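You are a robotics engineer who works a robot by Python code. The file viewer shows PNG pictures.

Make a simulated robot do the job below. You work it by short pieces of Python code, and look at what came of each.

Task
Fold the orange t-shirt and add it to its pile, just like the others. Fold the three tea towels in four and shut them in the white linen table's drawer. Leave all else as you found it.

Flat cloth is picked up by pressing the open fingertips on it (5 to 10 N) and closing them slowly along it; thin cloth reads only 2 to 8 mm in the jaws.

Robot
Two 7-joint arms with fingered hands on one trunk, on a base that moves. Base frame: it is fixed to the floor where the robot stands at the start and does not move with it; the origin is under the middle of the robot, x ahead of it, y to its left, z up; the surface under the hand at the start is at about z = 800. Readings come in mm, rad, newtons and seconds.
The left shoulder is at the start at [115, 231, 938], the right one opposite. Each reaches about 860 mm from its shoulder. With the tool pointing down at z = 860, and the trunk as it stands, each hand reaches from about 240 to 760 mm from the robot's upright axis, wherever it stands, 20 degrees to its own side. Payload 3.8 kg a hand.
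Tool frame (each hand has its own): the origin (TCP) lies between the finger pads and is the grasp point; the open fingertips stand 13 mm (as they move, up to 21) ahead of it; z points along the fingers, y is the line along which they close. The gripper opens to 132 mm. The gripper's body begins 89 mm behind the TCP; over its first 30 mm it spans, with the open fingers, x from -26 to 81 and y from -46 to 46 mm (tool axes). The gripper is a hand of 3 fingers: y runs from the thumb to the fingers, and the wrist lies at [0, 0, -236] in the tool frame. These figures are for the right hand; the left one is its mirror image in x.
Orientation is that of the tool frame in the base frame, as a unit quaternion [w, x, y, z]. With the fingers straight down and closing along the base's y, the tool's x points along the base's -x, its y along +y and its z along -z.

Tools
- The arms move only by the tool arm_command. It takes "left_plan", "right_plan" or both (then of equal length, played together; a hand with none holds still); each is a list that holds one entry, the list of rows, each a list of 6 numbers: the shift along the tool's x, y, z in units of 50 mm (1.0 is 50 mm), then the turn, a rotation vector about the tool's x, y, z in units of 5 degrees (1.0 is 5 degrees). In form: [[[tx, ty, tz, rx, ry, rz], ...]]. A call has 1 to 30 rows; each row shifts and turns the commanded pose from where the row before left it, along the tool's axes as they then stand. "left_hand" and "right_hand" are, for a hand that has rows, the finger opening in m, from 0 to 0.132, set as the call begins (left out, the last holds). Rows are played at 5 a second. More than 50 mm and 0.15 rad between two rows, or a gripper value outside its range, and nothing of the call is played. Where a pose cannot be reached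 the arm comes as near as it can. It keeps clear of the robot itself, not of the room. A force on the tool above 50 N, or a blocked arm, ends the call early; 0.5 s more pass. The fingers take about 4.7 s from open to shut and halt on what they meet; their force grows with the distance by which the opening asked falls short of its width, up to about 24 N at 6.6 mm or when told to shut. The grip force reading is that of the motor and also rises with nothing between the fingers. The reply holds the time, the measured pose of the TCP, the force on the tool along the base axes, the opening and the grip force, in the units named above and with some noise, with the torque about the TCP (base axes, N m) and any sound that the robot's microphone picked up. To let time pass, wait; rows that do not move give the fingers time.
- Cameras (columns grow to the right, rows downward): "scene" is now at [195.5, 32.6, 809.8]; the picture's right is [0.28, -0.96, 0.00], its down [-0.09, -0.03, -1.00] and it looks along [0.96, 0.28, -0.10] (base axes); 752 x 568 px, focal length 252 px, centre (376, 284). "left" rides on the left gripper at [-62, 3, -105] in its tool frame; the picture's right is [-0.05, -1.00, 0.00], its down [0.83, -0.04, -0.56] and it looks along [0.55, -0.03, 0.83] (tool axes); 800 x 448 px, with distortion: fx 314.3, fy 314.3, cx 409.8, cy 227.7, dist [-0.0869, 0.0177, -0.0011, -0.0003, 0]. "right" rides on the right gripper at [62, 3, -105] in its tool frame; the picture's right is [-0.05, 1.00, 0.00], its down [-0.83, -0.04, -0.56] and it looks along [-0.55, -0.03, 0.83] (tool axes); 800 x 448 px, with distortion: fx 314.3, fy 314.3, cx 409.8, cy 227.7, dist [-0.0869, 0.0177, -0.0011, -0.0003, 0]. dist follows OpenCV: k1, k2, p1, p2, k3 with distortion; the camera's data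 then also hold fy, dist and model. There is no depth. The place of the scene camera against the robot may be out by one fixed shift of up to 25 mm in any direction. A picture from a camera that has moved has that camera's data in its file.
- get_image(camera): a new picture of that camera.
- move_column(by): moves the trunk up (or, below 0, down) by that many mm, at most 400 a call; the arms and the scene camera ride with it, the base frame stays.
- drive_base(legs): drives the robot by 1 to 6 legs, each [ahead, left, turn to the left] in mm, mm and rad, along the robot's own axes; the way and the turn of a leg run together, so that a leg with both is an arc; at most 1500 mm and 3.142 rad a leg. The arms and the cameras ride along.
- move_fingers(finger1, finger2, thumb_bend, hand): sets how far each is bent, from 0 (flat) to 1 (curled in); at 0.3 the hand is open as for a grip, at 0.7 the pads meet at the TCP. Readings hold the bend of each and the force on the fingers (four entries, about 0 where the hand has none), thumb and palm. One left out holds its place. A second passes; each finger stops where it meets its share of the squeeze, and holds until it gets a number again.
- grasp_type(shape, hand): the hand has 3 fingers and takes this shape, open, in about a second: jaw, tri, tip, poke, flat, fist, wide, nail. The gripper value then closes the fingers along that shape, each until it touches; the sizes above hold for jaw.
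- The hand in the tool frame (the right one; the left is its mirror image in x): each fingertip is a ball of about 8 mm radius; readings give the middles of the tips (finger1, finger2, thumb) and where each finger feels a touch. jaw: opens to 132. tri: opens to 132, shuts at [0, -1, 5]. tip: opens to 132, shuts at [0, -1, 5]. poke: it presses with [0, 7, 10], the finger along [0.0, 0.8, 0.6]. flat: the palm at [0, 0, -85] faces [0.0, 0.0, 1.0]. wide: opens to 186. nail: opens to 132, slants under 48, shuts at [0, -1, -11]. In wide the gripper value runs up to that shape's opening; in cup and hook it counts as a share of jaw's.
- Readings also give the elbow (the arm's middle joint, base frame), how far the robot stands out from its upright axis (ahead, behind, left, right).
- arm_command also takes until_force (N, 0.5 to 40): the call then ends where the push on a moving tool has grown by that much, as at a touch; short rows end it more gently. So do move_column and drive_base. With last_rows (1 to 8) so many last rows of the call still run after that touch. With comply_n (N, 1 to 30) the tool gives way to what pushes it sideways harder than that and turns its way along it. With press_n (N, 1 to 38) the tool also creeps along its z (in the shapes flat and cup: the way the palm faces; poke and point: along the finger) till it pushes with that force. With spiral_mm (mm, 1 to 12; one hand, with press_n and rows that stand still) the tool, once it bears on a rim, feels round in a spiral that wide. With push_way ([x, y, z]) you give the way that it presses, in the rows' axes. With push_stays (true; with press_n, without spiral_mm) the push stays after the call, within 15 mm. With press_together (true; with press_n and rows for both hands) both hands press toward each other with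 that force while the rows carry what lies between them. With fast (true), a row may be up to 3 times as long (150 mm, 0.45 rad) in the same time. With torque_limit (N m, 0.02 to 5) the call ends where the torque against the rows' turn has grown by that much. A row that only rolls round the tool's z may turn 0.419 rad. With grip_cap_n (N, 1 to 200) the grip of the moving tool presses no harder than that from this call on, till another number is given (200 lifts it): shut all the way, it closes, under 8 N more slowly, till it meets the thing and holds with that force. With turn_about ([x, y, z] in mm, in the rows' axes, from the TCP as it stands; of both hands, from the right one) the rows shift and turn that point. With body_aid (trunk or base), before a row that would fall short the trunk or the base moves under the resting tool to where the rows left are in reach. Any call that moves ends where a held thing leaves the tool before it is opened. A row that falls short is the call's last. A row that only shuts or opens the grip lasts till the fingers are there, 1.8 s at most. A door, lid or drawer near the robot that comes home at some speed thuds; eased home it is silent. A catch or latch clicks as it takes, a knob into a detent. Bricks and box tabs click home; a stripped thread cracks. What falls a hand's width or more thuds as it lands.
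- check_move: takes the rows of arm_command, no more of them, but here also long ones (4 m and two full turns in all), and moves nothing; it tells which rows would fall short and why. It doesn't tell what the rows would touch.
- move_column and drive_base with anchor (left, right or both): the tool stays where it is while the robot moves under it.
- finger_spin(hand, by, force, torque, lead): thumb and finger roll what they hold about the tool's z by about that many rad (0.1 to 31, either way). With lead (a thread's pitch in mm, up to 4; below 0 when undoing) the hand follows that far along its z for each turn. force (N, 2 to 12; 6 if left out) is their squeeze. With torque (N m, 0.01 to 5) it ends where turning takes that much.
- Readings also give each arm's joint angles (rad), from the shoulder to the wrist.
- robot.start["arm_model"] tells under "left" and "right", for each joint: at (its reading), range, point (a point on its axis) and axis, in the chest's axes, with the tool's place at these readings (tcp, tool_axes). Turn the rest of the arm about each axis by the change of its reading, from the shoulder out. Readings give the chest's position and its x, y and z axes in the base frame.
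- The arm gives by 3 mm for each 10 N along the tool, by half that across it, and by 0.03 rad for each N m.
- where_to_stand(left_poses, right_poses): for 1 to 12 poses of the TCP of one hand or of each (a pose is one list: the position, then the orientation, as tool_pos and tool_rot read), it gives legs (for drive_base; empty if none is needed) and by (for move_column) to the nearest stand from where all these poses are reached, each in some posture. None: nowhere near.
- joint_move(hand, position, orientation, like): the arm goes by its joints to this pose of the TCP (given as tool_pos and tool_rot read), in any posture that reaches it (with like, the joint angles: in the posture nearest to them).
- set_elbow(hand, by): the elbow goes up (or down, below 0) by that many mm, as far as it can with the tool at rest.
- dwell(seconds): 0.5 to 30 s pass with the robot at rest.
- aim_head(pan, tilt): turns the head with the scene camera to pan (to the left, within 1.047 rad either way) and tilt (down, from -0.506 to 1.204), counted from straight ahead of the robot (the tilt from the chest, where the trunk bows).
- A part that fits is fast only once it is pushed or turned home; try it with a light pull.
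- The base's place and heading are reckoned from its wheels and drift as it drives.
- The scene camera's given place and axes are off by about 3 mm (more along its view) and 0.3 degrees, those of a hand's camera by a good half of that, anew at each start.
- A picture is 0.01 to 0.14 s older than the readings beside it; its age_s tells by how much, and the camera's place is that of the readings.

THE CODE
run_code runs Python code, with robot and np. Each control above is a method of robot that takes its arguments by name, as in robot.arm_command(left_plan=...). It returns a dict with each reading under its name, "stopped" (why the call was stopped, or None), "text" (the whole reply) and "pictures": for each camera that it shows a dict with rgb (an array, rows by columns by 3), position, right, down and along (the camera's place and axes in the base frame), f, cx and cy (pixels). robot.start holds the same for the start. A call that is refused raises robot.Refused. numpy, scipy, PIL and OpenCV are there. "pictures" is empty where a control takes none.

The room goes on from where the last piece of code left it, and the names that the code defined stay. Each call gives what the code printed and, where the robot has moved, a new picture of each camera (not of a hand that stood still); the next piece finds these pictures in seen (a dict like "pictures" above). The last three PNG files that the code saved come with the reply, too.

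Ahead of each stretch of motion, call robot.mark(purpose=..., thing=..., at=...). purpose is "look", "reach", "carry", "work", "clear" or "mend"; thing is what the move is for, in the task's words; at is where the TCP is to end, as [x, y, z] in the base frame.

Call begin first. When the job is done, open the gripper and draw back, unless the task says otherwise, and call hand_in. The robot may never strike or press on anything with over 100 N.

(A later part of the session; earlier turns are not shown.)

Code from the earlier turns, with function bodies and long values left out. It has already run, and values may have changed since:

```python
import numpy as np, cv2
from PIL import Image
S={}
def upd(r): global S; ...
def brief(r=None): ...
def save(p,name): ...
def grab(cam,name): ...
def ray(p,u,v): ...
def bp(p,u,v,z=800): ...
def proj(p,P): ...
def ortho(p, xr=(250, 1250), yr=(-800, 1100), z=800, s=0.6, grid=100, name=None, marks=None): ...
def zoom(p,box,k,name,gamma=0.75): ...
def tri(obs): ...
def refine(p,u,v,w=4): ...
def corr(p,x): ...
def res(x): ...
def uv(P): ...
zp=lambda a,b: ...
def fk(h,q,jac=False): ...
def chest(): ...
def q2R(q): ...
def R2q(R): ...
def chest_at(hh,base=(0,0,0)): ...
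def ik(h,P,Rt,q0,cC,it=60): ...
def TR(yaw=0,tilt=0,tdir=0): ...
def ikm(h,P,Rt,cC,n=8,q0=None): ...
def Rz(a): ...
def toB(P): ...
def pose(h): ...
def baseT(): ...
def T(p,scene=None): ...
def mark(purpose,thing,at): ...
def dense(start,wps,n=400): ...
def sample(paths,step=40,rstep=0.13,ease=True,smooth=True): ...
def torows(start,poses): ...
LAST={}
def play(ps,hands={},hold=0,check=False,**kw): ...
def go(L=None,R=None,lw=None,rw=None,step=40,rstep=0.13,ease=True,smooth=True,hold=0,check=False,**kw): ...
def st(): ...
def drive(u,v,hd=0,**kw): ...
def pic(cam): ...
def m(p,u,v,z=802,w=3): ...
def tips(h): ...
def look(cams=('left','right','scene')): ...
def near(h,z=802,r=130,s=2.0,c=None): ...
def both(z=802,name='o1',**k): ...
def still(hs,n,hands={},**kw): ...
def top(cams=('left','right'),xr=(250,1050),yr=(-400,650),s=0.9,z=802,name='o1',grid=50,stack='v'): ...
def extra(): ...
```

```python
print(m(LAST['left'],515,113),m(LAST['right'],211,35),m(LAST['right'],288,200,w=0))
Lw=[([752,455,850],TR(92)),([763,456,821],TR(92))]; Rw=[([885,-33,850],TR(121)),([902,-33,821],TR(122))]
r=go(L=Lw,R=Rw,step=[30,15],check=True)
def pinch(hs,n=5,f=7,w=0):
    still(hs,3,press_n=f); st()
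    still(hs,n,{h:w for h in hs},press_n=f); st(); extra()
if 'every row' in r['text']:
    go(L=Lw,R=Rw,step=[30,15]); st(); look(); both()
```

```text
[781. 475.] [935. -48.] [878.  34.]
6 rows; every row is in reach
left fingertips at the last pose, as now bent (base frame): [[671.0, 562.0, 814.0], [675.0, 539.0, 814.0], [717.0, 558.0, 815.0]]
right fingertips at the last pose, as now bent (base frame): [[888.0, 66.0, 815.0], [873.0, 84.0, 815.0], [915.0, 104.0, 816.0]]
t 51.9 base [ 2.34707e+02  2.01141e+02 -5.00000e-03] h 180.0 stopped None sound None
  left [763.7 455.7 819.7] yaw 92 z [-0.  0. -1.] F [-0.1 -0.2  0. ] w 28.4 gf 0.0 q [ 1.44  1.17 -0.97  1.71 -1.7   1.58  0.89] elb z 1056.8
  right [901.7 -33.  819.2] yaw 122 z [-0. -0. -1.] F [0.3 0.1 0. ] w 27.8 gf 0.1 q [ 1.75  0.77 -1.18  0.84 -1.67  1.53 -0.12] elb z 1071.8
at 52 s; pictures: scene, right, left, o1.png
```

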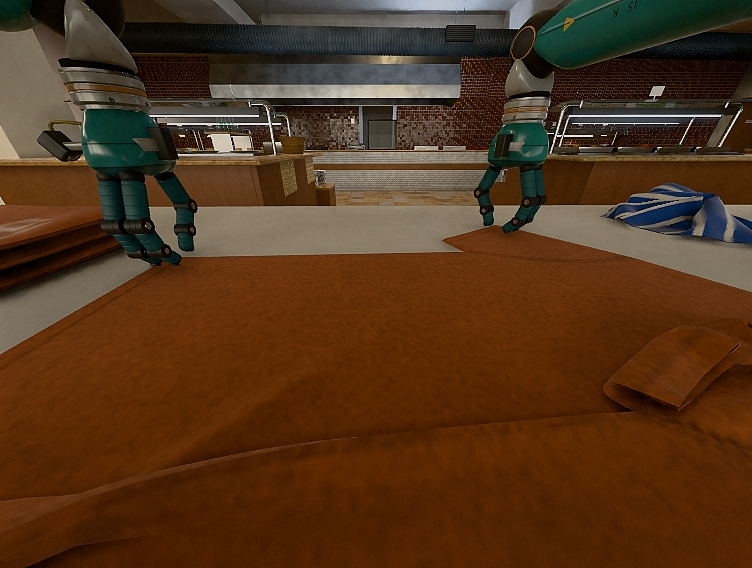

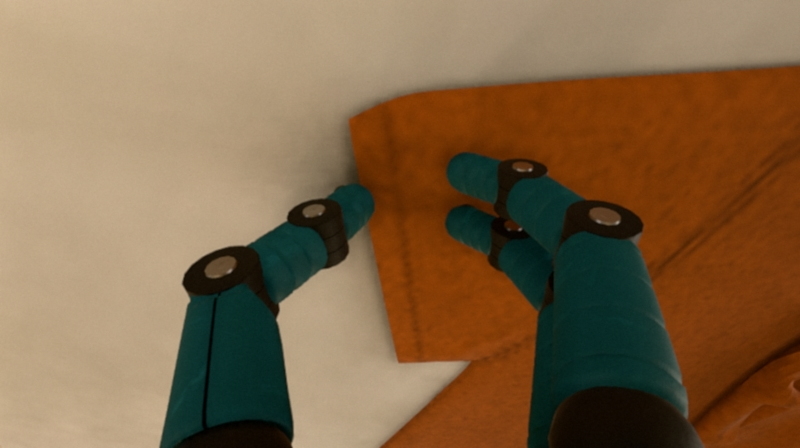

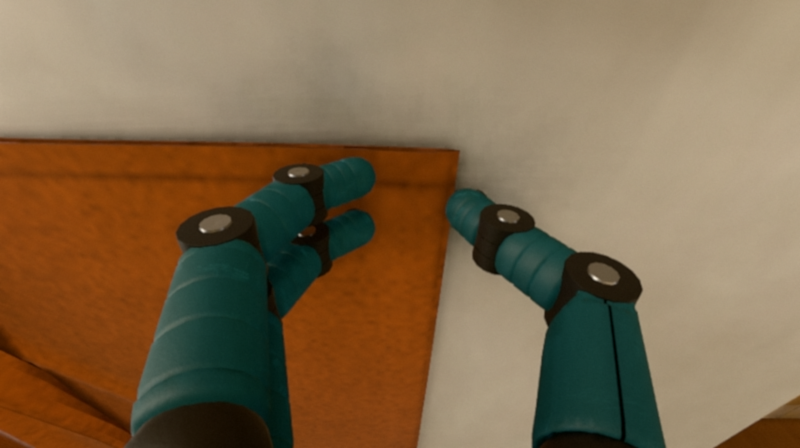

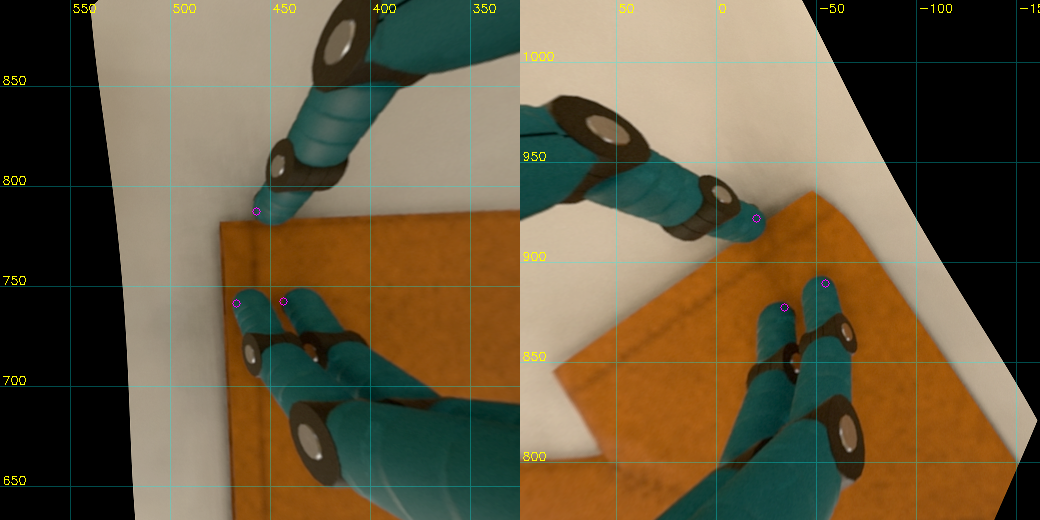

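```python
pinch(('left','right'),n=4,f=7)
```

```text
t 52.7 base [ 2.34707e+02  2.01141e+02 -5.00000e-03] h 180.0 stopped None sound None
  left [763.1 455.8 813.7] yaw 92 z [ 0.  0. -1.] F [-0.7  0.6  6.2] w 28.7 gf 0.0 q [ 1.43  1.16 -0.97  1.71 -1.7   1.57  0.88] elb z 1054.1
  right [901.4 -33.  814.2] yaw 122 z [-0. -0. -1.] F [-0.6 -0.6  5.8] w 28.1 gf 0.0 q [ 1.74  0.76 -1.18  0.84 -1.67  1.52 -0.12] elb z 1069.1
t 55.9 base [ 2.34707e+02  2.01141e+02 -5.00000e-03] h 180.0 stopped None sound None
  left [763.4 455.3 810.8] yaw 92 z [ 0.  0. -1.] F [-0.5 -0.2  4.1] w 0.0 gf 24.3 q [ 1.43  1.16 -0.98  1.7  -1.71  1.56  0.88] elb z 1053.1
  right [901.8 -32.7 814.2] yaw 122 z [ 0. -0. -1.] F [-0.1  0.   6.2] w 0.0 gf 24.3 q [ 1.74  0.76 -1.18  0.84 -1.67  1.52 -0.12] elb z 1069.1
at 56 s; pictures: scene, right, left
```

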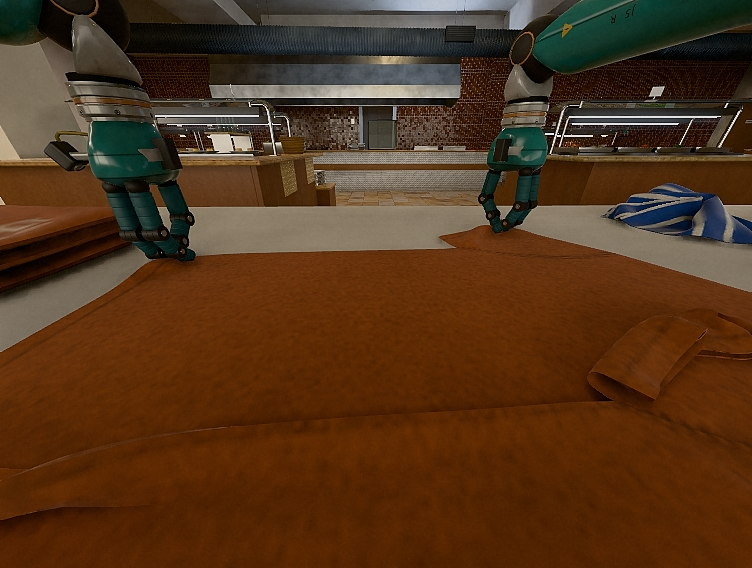

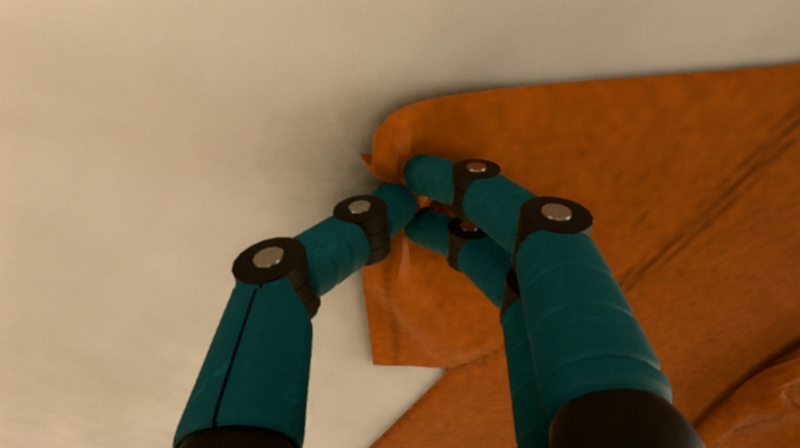

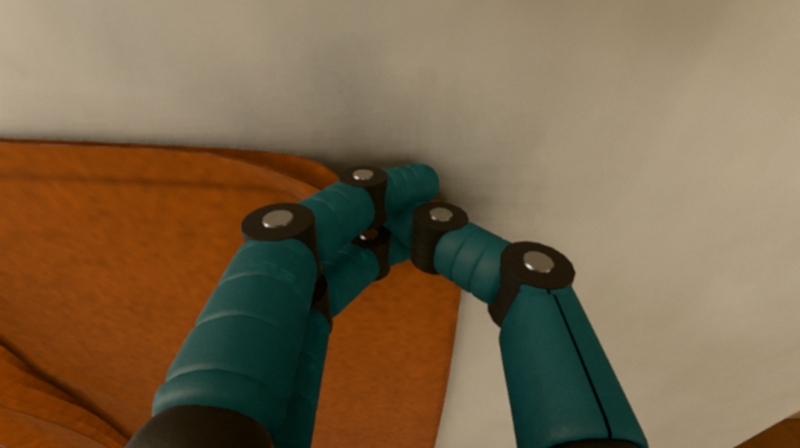

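```python
for h in('left','right'): print(S[h+'_fingertips'],S[h+'_bend'],S[h+'_finger forces'])
look()
a=zoom(LAST['left'],(280,110,520,310),3,'z0');b=zoom(LAST['right'],(300,90,540,290),3,'z0')
Image.fromarray(np.hstack([a,b])).save('z1.png'); zoom(LAST['scene'],(100,200,260,300),5,'z2');
```

```text
[[-12.4, -2.5, 1.3], [12.3, -4.2, 0.8], [0.1, 2.8, 0.6]] [0.75, 0.75, 0.7] [0.0, 0.1, 0.0, 0.0, 0.0, 0.0]
[[11.7, 6.3, 4.9], [-11.9, 4.3, 4.9], [-0.1, -5.6, 4.2]] [0.71, 0.71, 0.7] [0.0, 0.0, 0.1, 0.1, 0.0, 0.0]
at 59 s; pictures: z0.png, z1.png, z2.png
```

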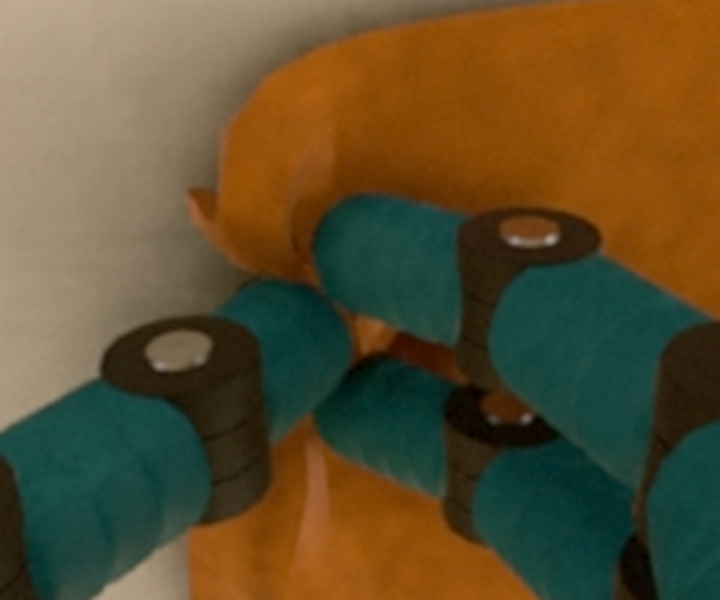

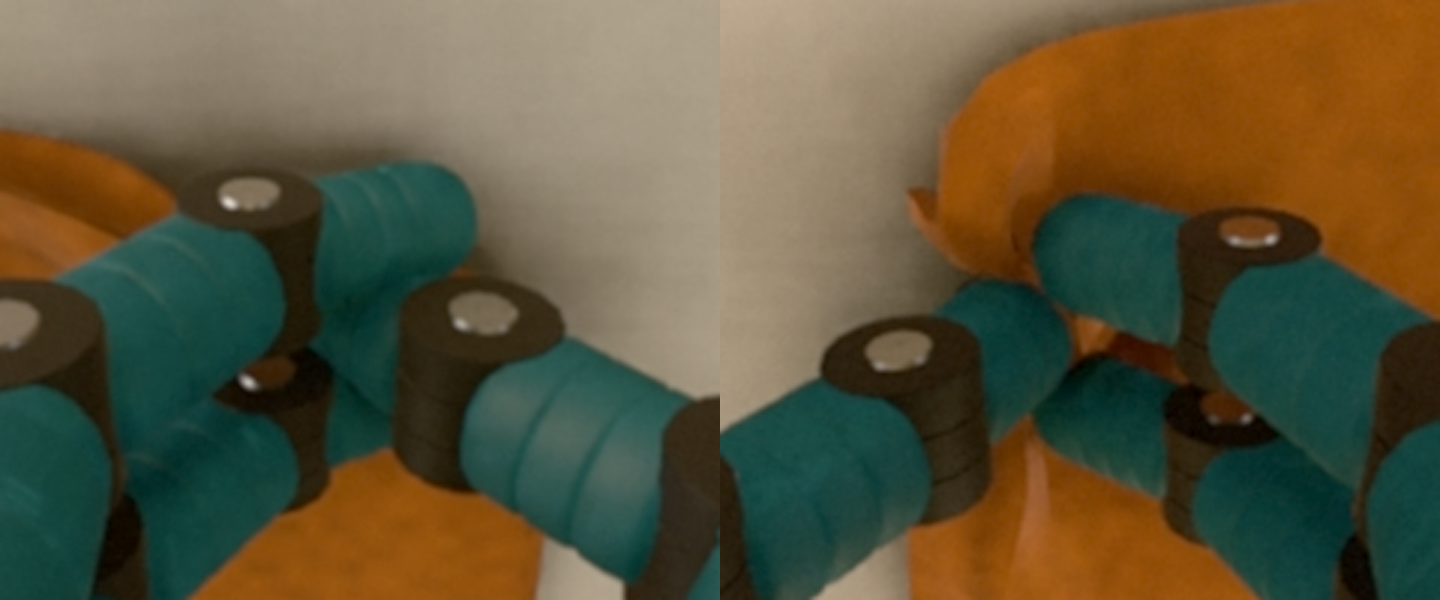

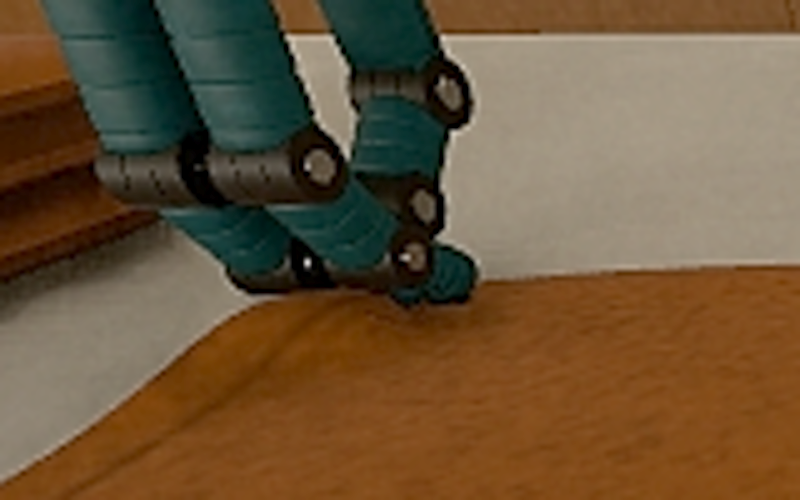

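```python
mark('work','orange t-shirt',[898,-33,835])
go(L=[[762,455,831]],R=[[898,-34,835]],step=8); st()
for h in('left','right'): print(S[h+'_fingertips'])
```

```text
t 60.8 base [ 2.34721e+02  2.01240e+02 -5.00000e-03] h 180.0 stopped None sound None
  left [761.8 455.2 829.1] yaw 92 z [ 0.  0. -1.] F [ 0.1 -0.  -0.2] w 0.0 gf 15.5 q [ 1.45  1.18 -0.96  1.73 -1.68  1.6   0.89] elb z 1060.9
  right [898.  -34.1 831.1] yaw 122 z [ 0. -0. -1.] F [-0.   0.4 -0.7] w 0.0 gf 23.7 q [ 1.76  0.79 -1.18  0.89 -1.66  1.55 -0.09] elb z 1078.2
[[-13.2, -1.3, 1.6], [11.7, -3.5, 1.9], [-0.9, 0.9, 1.7]]
[[11.7, 6.3, 4.9], [-12.2, 4.6, 4.4], [-0.1, -5.6, 4.2]]
at 61 s; pictures: scene, right, left
```

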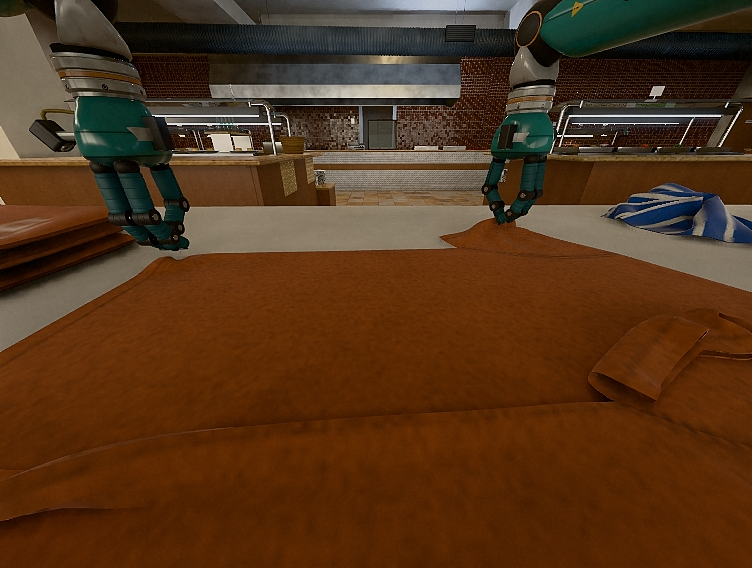

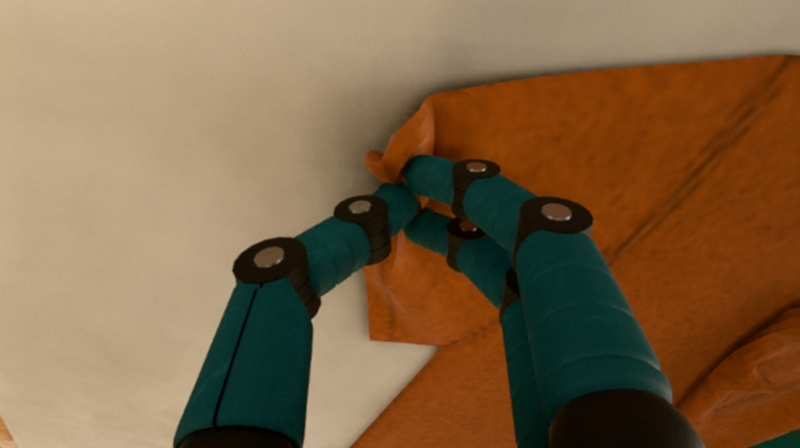

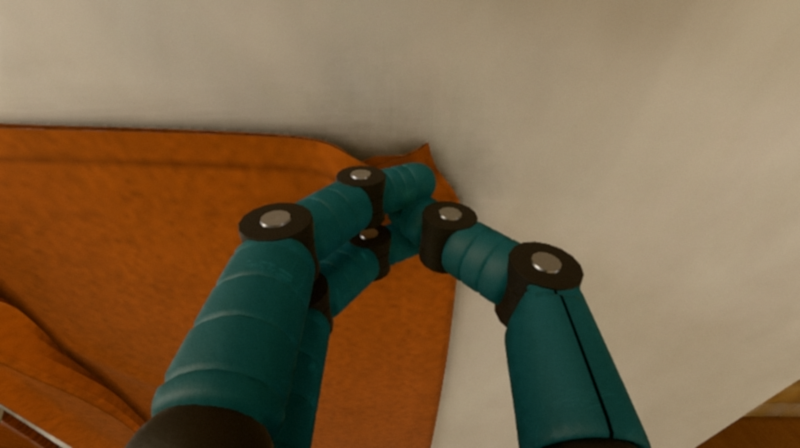

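```python
mark('mend','orange t-shirt',[752,448,826])
go(L=[[750,448,827]],lw=38,step=4,hold=2); st(); look(); both()
```

```text
t 62.6 base [ 2.34721e+02  2.01240e+02 -5.00000e-03] h 180.0 stopped None sound None
  left [750.3 448.7 826.9] yaw 92 z [ 0.  0. -1.] F [0.1 0.2 0. ] w 40.3 gf 0.1 q [ 1.44  1.19 -0.96  1.78 -1.69  1.6   0.94] elb z 1060.2
  right [898.  -34.2 831. ] yaw 122 z [ 0. -0. -1.] F [-0.   0.5 -0.6] w 0.0 gf 24.0 q [ 1.76  0.79 -1.18  0.89 -1.66  1.55 -0.09] elb z 1078.2
at 63 s; pictures: scene, left, o1.png
```

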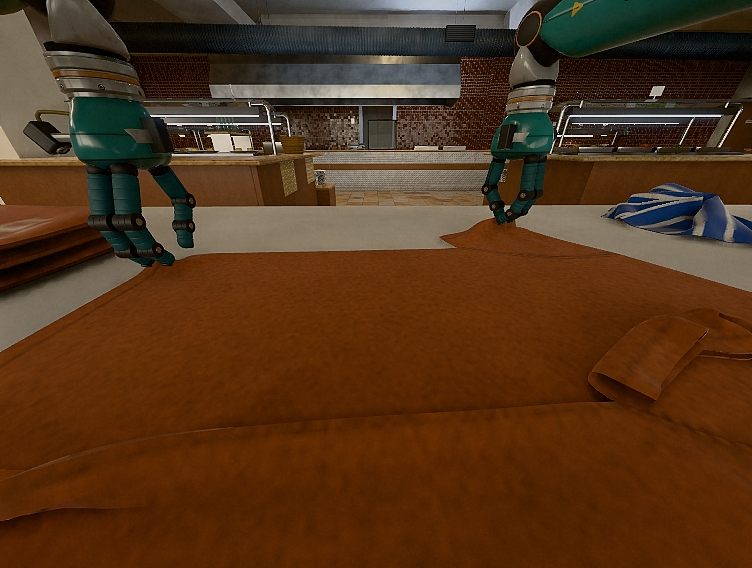

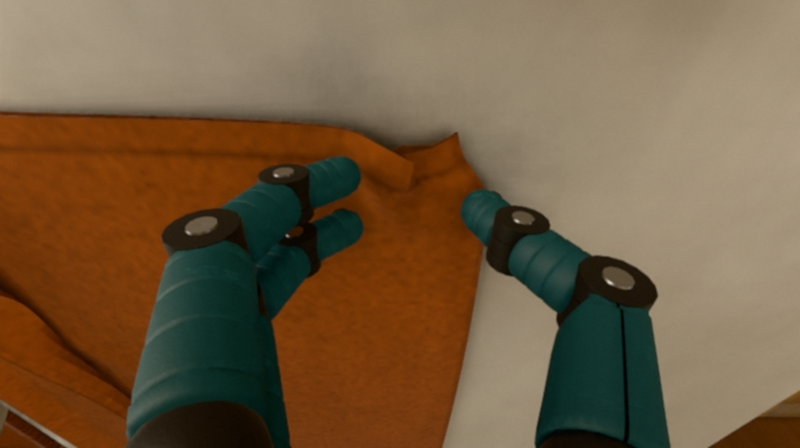

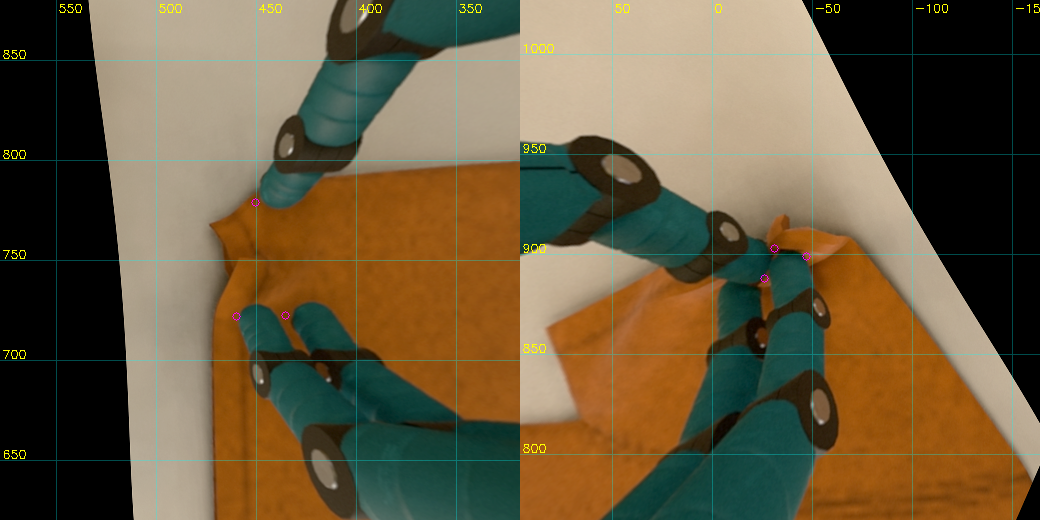

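```python
go(L=[[752,443,819]],step=8)
pinch(('left',),n=5,f=7); print(S['left_fingertips'])
```

```text
t 64.5 base [ 2.34721e+02  2.01240e+02 -5.00000e-03] h 180.0 stopped None sound None
  left [751.3 442.5 813.4] yaw 92 z [-0.  0. -1.] F [-1.2  1.   6.9] w 40.0 gf 0.2 q [ 1.43  1.16 -0.97  1.76 -1.71  1.58  0.94] elb z 1052.0
  right [897.6 -34.3 831.4] yaw 122 z [ 0. -0. -1.] F [ 0.1  0.5 -0.6] w 0.0 gf 24.0 q [ 1.76  0.79 -1.18  0.89 -1.66  1.55 -0.09] elb z 1078.2
t 66.8 base [ 2.34707e+02  2.01141e+02 -5.00000e-03] h 180.0 stopped None sound None
  left [751.6 442.  811.8] yaw 92 z [ 0.  0. -1.] F [-1.2 -0.3  7.5] w 10.7 gf 23.9 q [ 1.43  1.16 -0.97  1.76 -1.72  1.57  0.94] elb z 1051.0
  right [897.5 -34.3 831.1] yaw 122 z [ 0. -0. -1.] F [ 0.2  0.4 -0.5] w 0.0 gf 24.0 q [ 1.76  0.79 -1.18  0.89 -1.66  1.55 -0.09] elb z 1076.8
[[-11.4, 9.0, 3.2], [12.1, 7.9, 3.4], [0.0, -5.9, -0.1]]
at 67 s; pictures: scene, left
```

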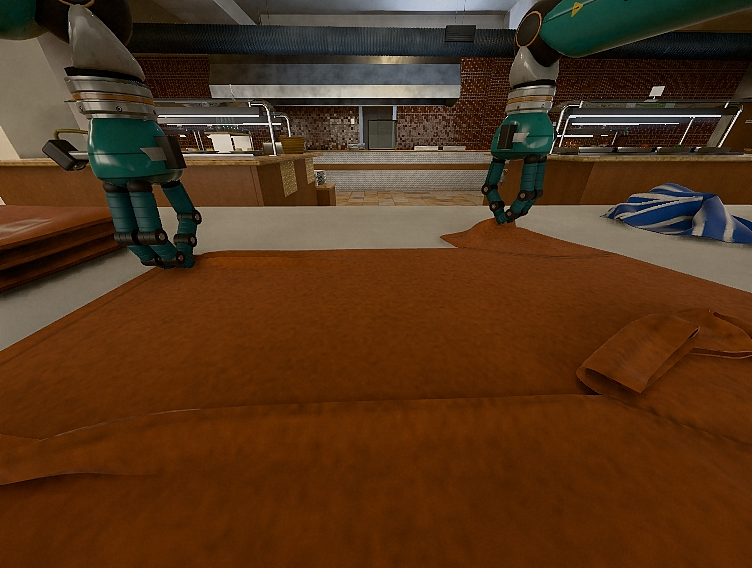

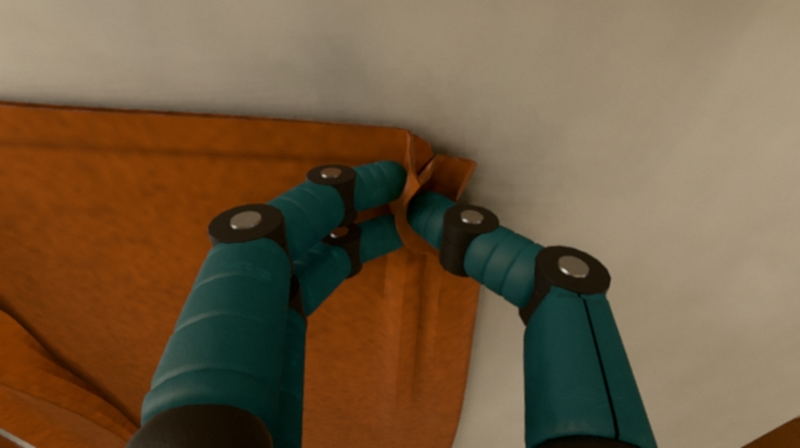

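```python
look(); top(('left','right'),xr=(350,950),yr=(-300,600),s=1.0,z=806)
top(('scene',),xr=(450,950),yr=(-300,600),s=1.2,z=806,name='o2')
```

```text
at 70 s; pictures: o1.png, o2.png
```

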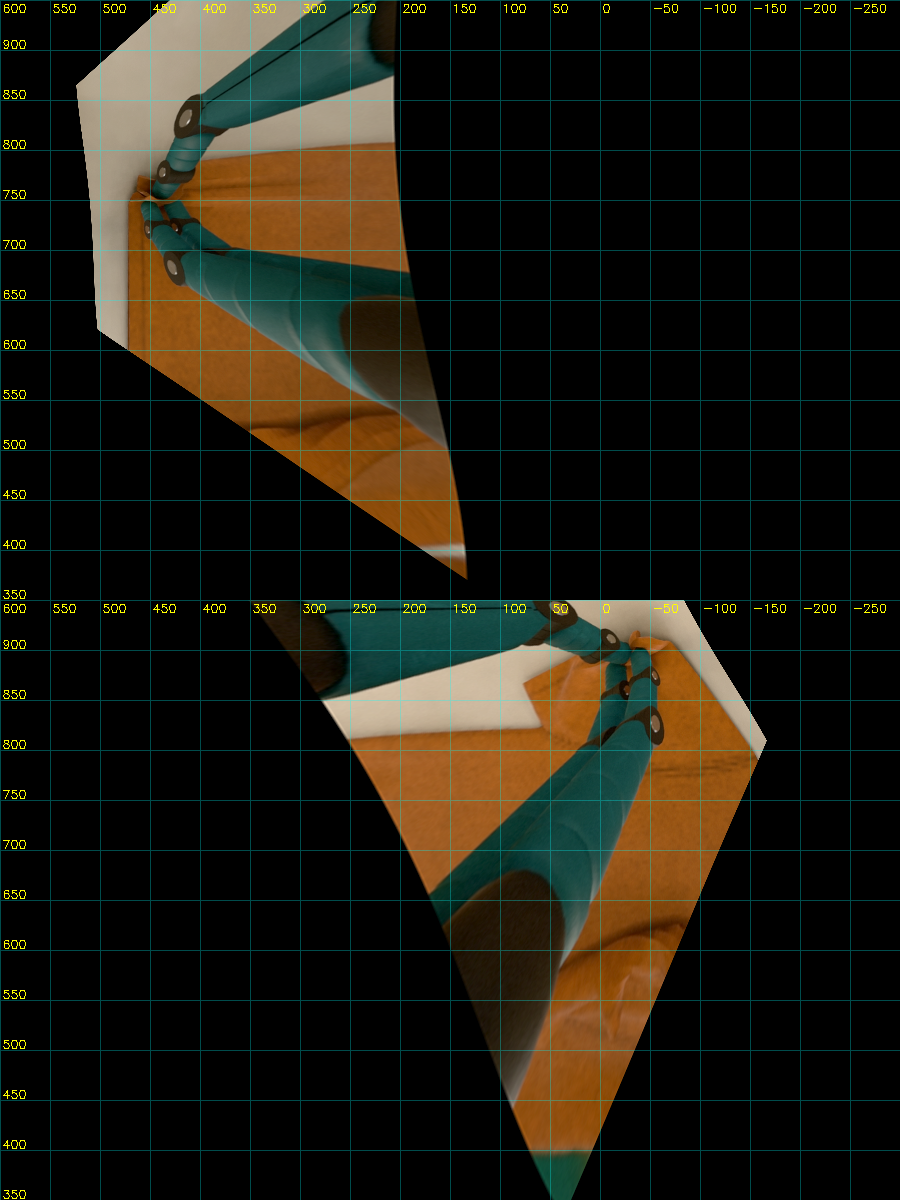

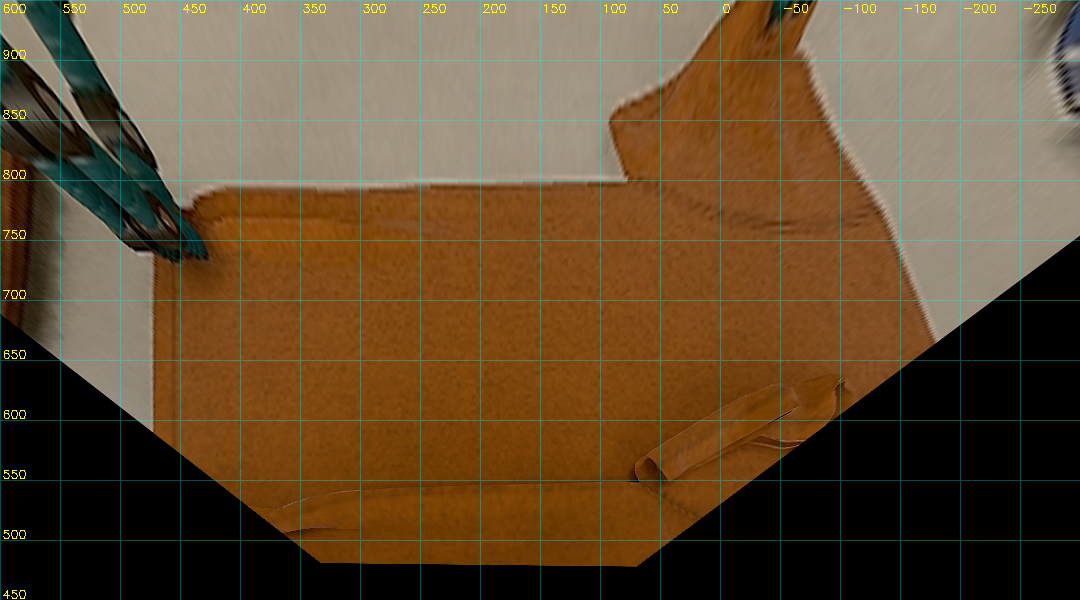

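```python
Lw=[[748,443,838],[735,443,858],[712,442,868],[686,441,862],[671,440,848],[668,440,838]]
Rw=[([868,-36,895],TR(116)),([800,-38,955],TR(102)),([705,-41,970],TR(88)),([610,-44,925],TR(72)),([560,-46,870],TR(63,-4)),([552,-46,846],TR(62,-4))]
r=go(L=Lw,R=Rw,step=28,check=True)
if 'every row' in r['text']:
    mark('work','orange t-shirt',[552,-46,846])
    go(L=Lw,R=Rw,step=28); st(); extra(); look(); top(('left','right'),xr=(350,950),yr=(-300,600),s=1.0,z=806)
```

```text
18 rows; every row is in reach
left fingertips at the last pose, as now bent (base frame): [[591.0, 536.0, 831.0], [596.0, 513.0, 831.0], [609.0, 527.0, 834.0]]
right fingertips at the last pose, as now bent (base frame): [[543.0, 21.0, 843.0], [553.0, 42.0, 842.0], [558.0, 28.0, 843.0]]
t 78.0 base [ 2.34707e+02  2.01141e+02 -5.00000e-03] h 180.0 stopped None sound None
  left [667.2 440.8 834.8] yaw 92 z [ 0.  0. -1.] F [-0.1 -0.2  0.1] w 9.3 gf 24.0 q [ 1.35  1.32 -0.91  2.12 -1.66  1.58  1.15] elb z 1071.1
  right [552.3 -44.9 847.3] yaw 62 z [-0.07  0.   -1.  ] F [ 0.3  0.4 -0.5] w 0.0 gf 23.6 q [ 1.46  1.55 -1.09  2.48 -1.53  1.44  1.78] elb z 1127.1
at 79 s; pictures: scene, right, left, o1.png
```

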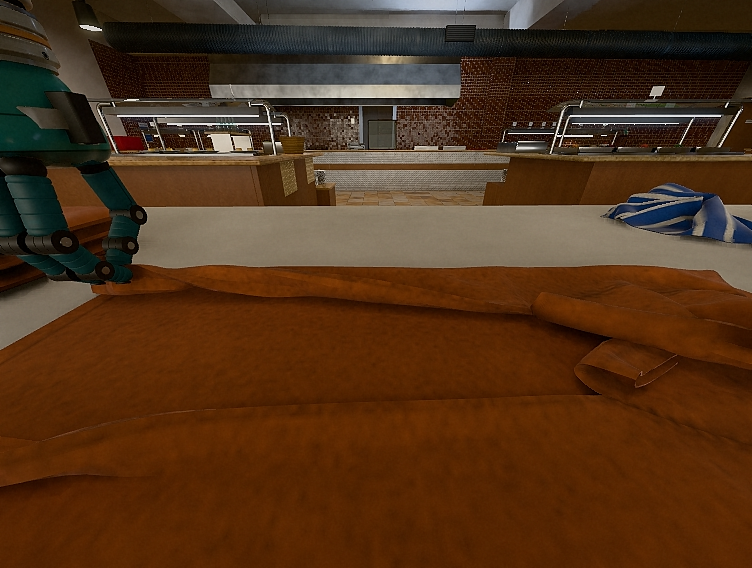

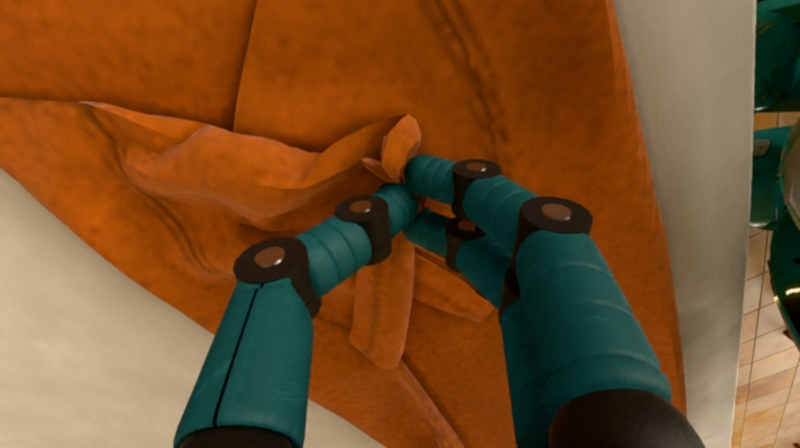

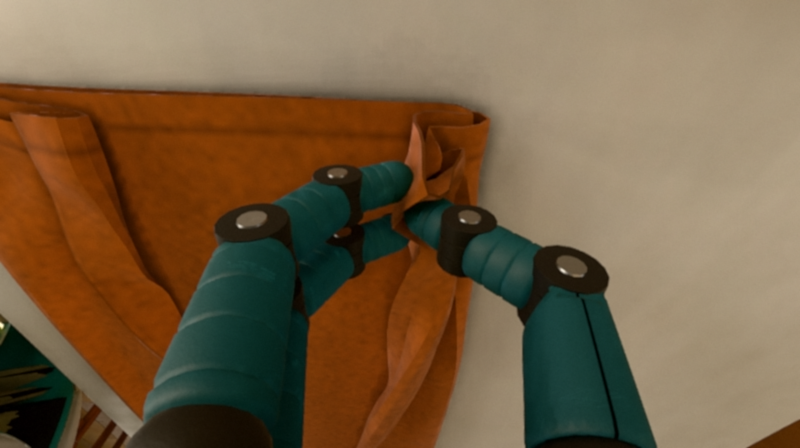

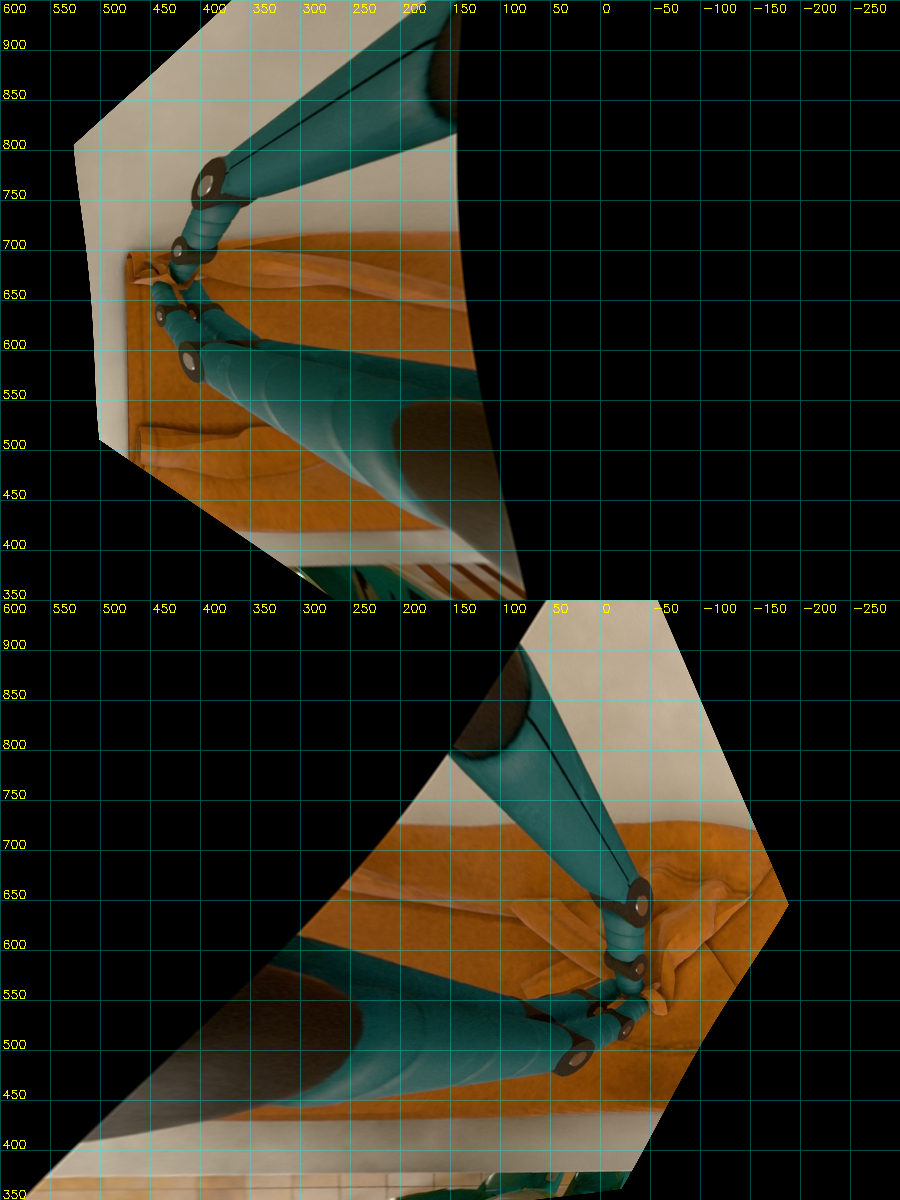

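```python
Lw=[[652,441,836]]
Rw=[([520,-46,843],TR(62,-14))]
r=go(L=Lw,R=Rw,step=10,check=True)
if 'every row' in r['text']:
    mark('work','orange t-shirt',[520,-46,843])
    go(L=Lw,R=Rw,step=10); st(); extra(); look(); top(('left','right'),xr=(350,850),yr=(-300,600),s=1.0,z=810)
```

```text
5 rows; every row is in reach
left fingertips at the last pose, as now bent (base frame): [[578.0, 535.0, 833.0], [582.0, 511.0, 833.0], [593.0, 525.0, 836.0]]
right fingertips at the last pose, as now bent (base frame): [[510.0, 15.0, 841.0], [520.0, 37.0, 837.0], [524.0, 23.0, 838.0]]
t 83.3 base [ 2.34721e+02  2.01240e+02 -5.00000e-03] h 180.0 stopped None sound None
  left [652.9 440.1 835.8] yaw 92 z [ 0.  0. -1.] F [-0.1 -0.2  0. ] w 9.3 gf 24.4 q [ 1.34  1.34 -0.9   2.18 -1.65  1.57  1.18] elb z 1073.0
  right [519.4 -45.9 842.9] yaw 61 z [-0.24 -0.   -0.97] F [ 0.1  0.1 -0.6] w 0.0 gf 23.9 q [ 1.45  1.52 -1.1   2.45 -1.4   1.49  1.76] elb z 1119.0
at 84 s; pictures: scene, right, left, o1.png
```

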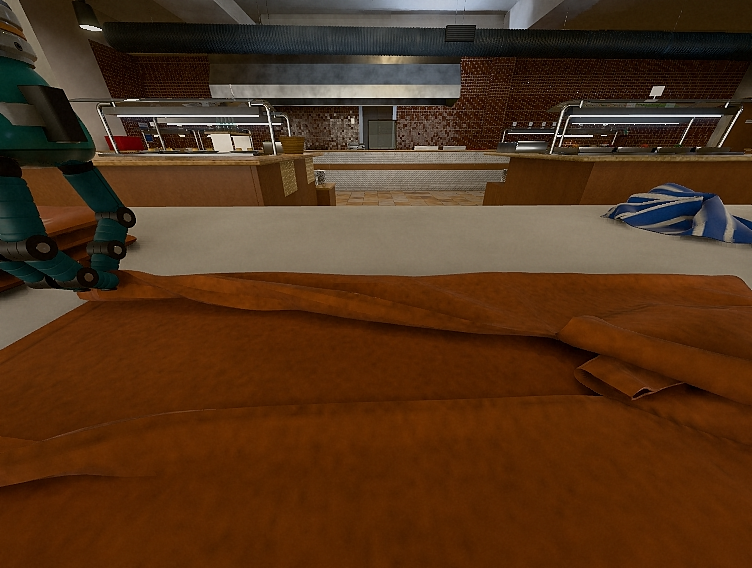

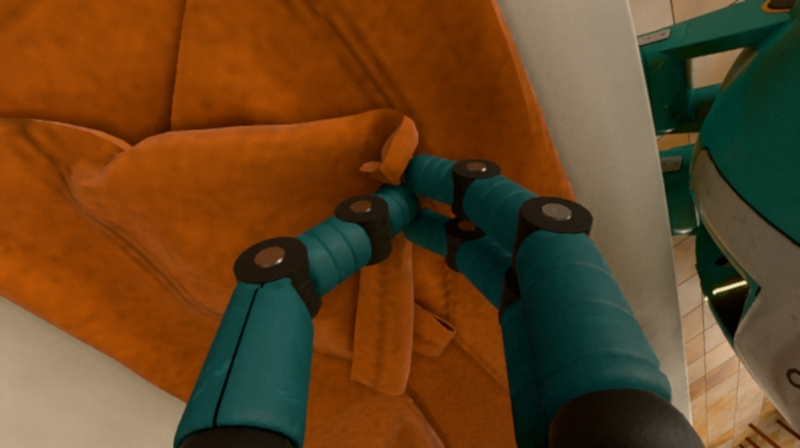

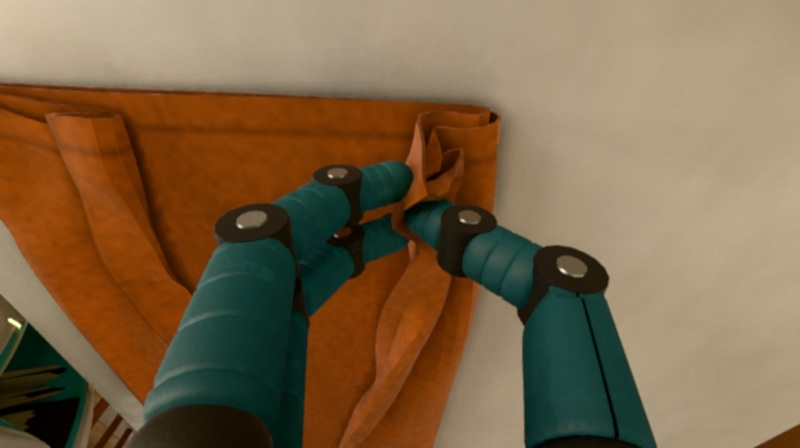

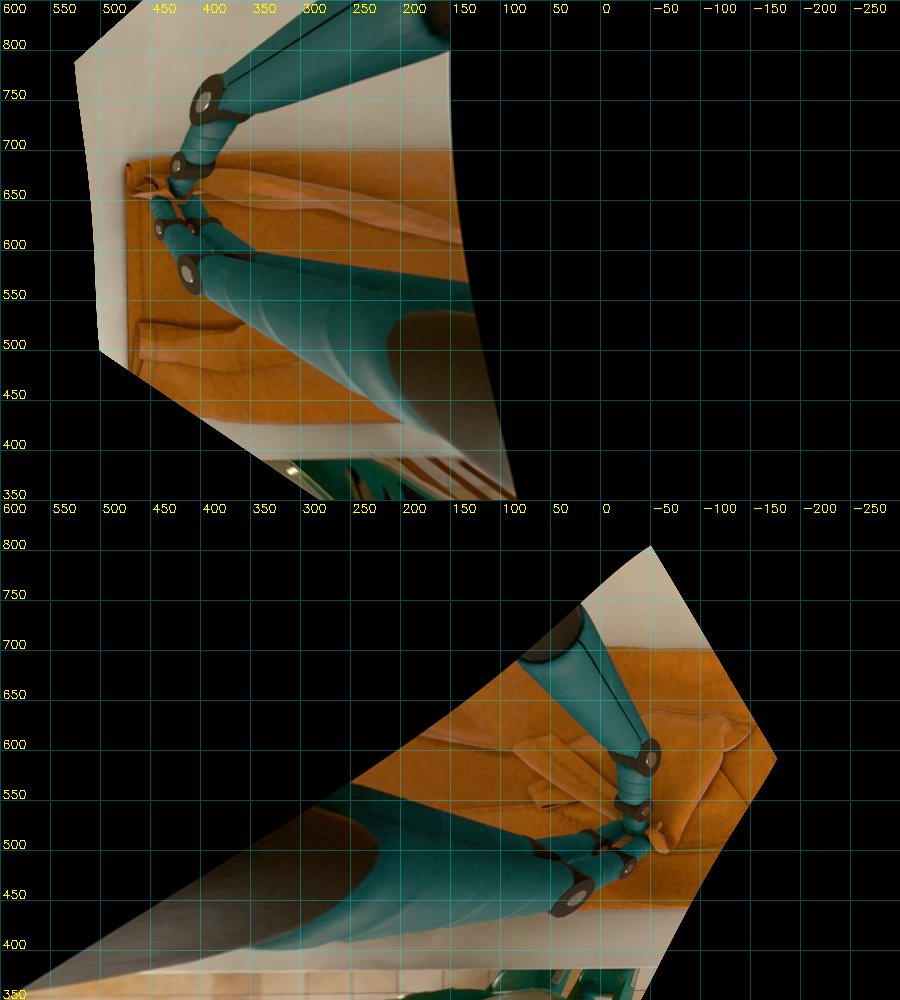

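```python
mark('clear','orange t-shirt',[560,-20,980])
go(L=[[650,441,838],[642,441,848],[635,441,880]],R=[([518,-46,845],TR(62,-14)),([512,-44,856],TR(62,-14)),([515,-42,885],TR(62,-12))],lw=46,rw=46,step=[1,3,20]); st()
for hh in (180,260):
  for h,x in (('left',530),('left',580),('right',300),('right',350),('right',530),('left',300)):
    for yaw in (0,180):
        s_=''
        for z in (818,1000,1200):
            s_+=' '+''.join('#' if ikm(h,[x,y,z],TR(yaw),chest_at(hh),2)[1]<1 else '.' for y in range(300,-301,-50))
        print(hh,h,x,yaw,s_)
```

```text
t 87.2 base [ 2.34707e+02  2.01141e+02 -5.00000e-03] h 180.0 stopped None sound None
  left [634.8 441.3 879.8] yaw 92 z [ 0.  0. -1.] F [ 0.3 -0.   0.1] w 46.4 gf 0.1 q [ 1.39  1.41 -0.83  2.25 -1.53  1.63  1.22] elb z 1096.9
  right [514.7 -42.3 884.8] yaw 62 z [-0.21 -0.   -0.98] F [ 0.2 -0.1 -0.4] w 46.7 gf 0.1 q [ 1.53  1.57 -1.02  2.5  -1.28  1.54  1.79] elb z 1140.1
180 left 530 0  ##########... ##########... #######......
180 left 530 180  ##########... ##########... #######......
180 left 580 0  #########.... ########..... #####........
180 left 580 180  #########.... ########..... #####........
180 right 300 0  ..###..#..### ############# .###########.
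180 right 300 180  ############# ############# .###########.
180 right 350 0  .###.....#### ############# ..###########
180 right 350 180  .############ ############# ..###########
180 right 530 0  ...########## ...########## ......#######
180 right 530 180  ...########## ...########## ......#######
180 left 300 0  ############# ############# .###########.
180 left 300 180  ###.......#.. ############# .###########.
260 left 530 0  #########.... #########.... ########.....
260 left 530 180  #########.... #########.... ########.....
260 left 580 0  #######...... ########..... #####........
260 left 580 180  #######...... ########..... #####........
260 right 300 0  ..##....##### ############# .############
260 right 300 180  .############ ############# .############
260 right 350 0  .############ .############ ..###########
260 right 350 180  .############ .############ ..###########
260 right 530 0  ....######### ....######### .....########
260 right 530 180  ....######### ....######### .....########
260 left 300 0  ############. ############# ############.
260 left 300 180  #####..#.##.. ############# ############.
at 87 s; pictures: scene, right, left
```

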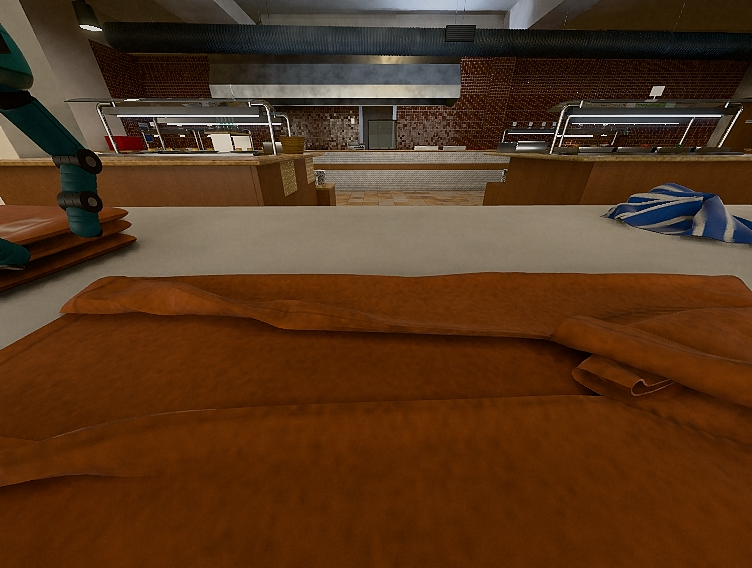

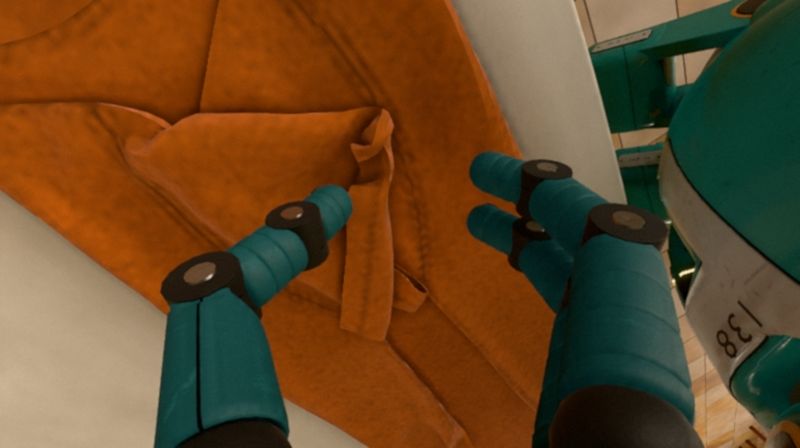

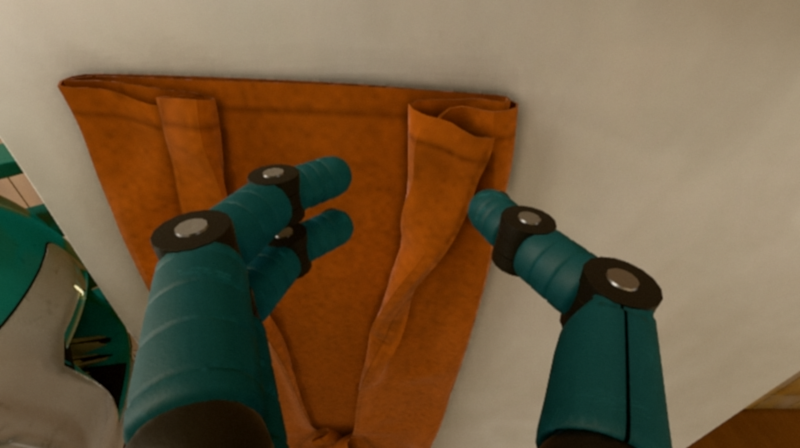

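```python
look(); top(('left',),xr=(380,760),yr=(100,560),s=1.8,z=806)
mark('reach','orange t-shirt',[462,435,880])
go(L=[([665,445,930],TR(70)),([740,440,960],TR(20))],R=[([545,-10,940],TR(80,-10)),([590,120,980],TR(130))],lw=50,rw=50)
drive(120,215,0); extra(); st()
look(); top(('left','right'),xr=(350,800),yr=(-300,560),s=1.0,z=806,name='o2')
go(L=[([668,436,880],TR(0))],R=[([470,330,940],TR(165)),([462,436,880],TR(180))][1:],check=True)
```

```text
t 91.4 base [ 1.16559e+02  2.11739e+02 -3.00000e-03] h 180.0 stopped None sound None
  left [621.1 455.8 960.5] yaw 20 z [-0.  0. -1.] F [-0.5  0.2  0.2] w 49.9 gf 0.0 q [ 1.7   1.25 -0.91  1.79 -1.47  1.8  -0.26] elb z 1125.1
  right [472.7 135.2 981.7] yaw 130 z [ 0.  0. -1.] F [ 0.3  0.6 -0.2] w 49.9 gf 0.1 q [ 1.97  0.97 -1.02  2.2  -1.28  1.73  1.01] elb z 1162.1
9 rows; every row is in reach
left fingertips at the last pose, as now bent (base frame): [[612.0, 556.0, 874.0], [588.0, 553.0, 874.0], [609.0, 488.0, 875.0]]
right fingertips at the last pose, as now bent (base frame): [[416.0, 463.0, 874.0], [392.0, 460.0, 874.0], [395.0, 528.0, 875.0]]
at 91 s; pictures: scene, right, left, o1.png, o2.png
```

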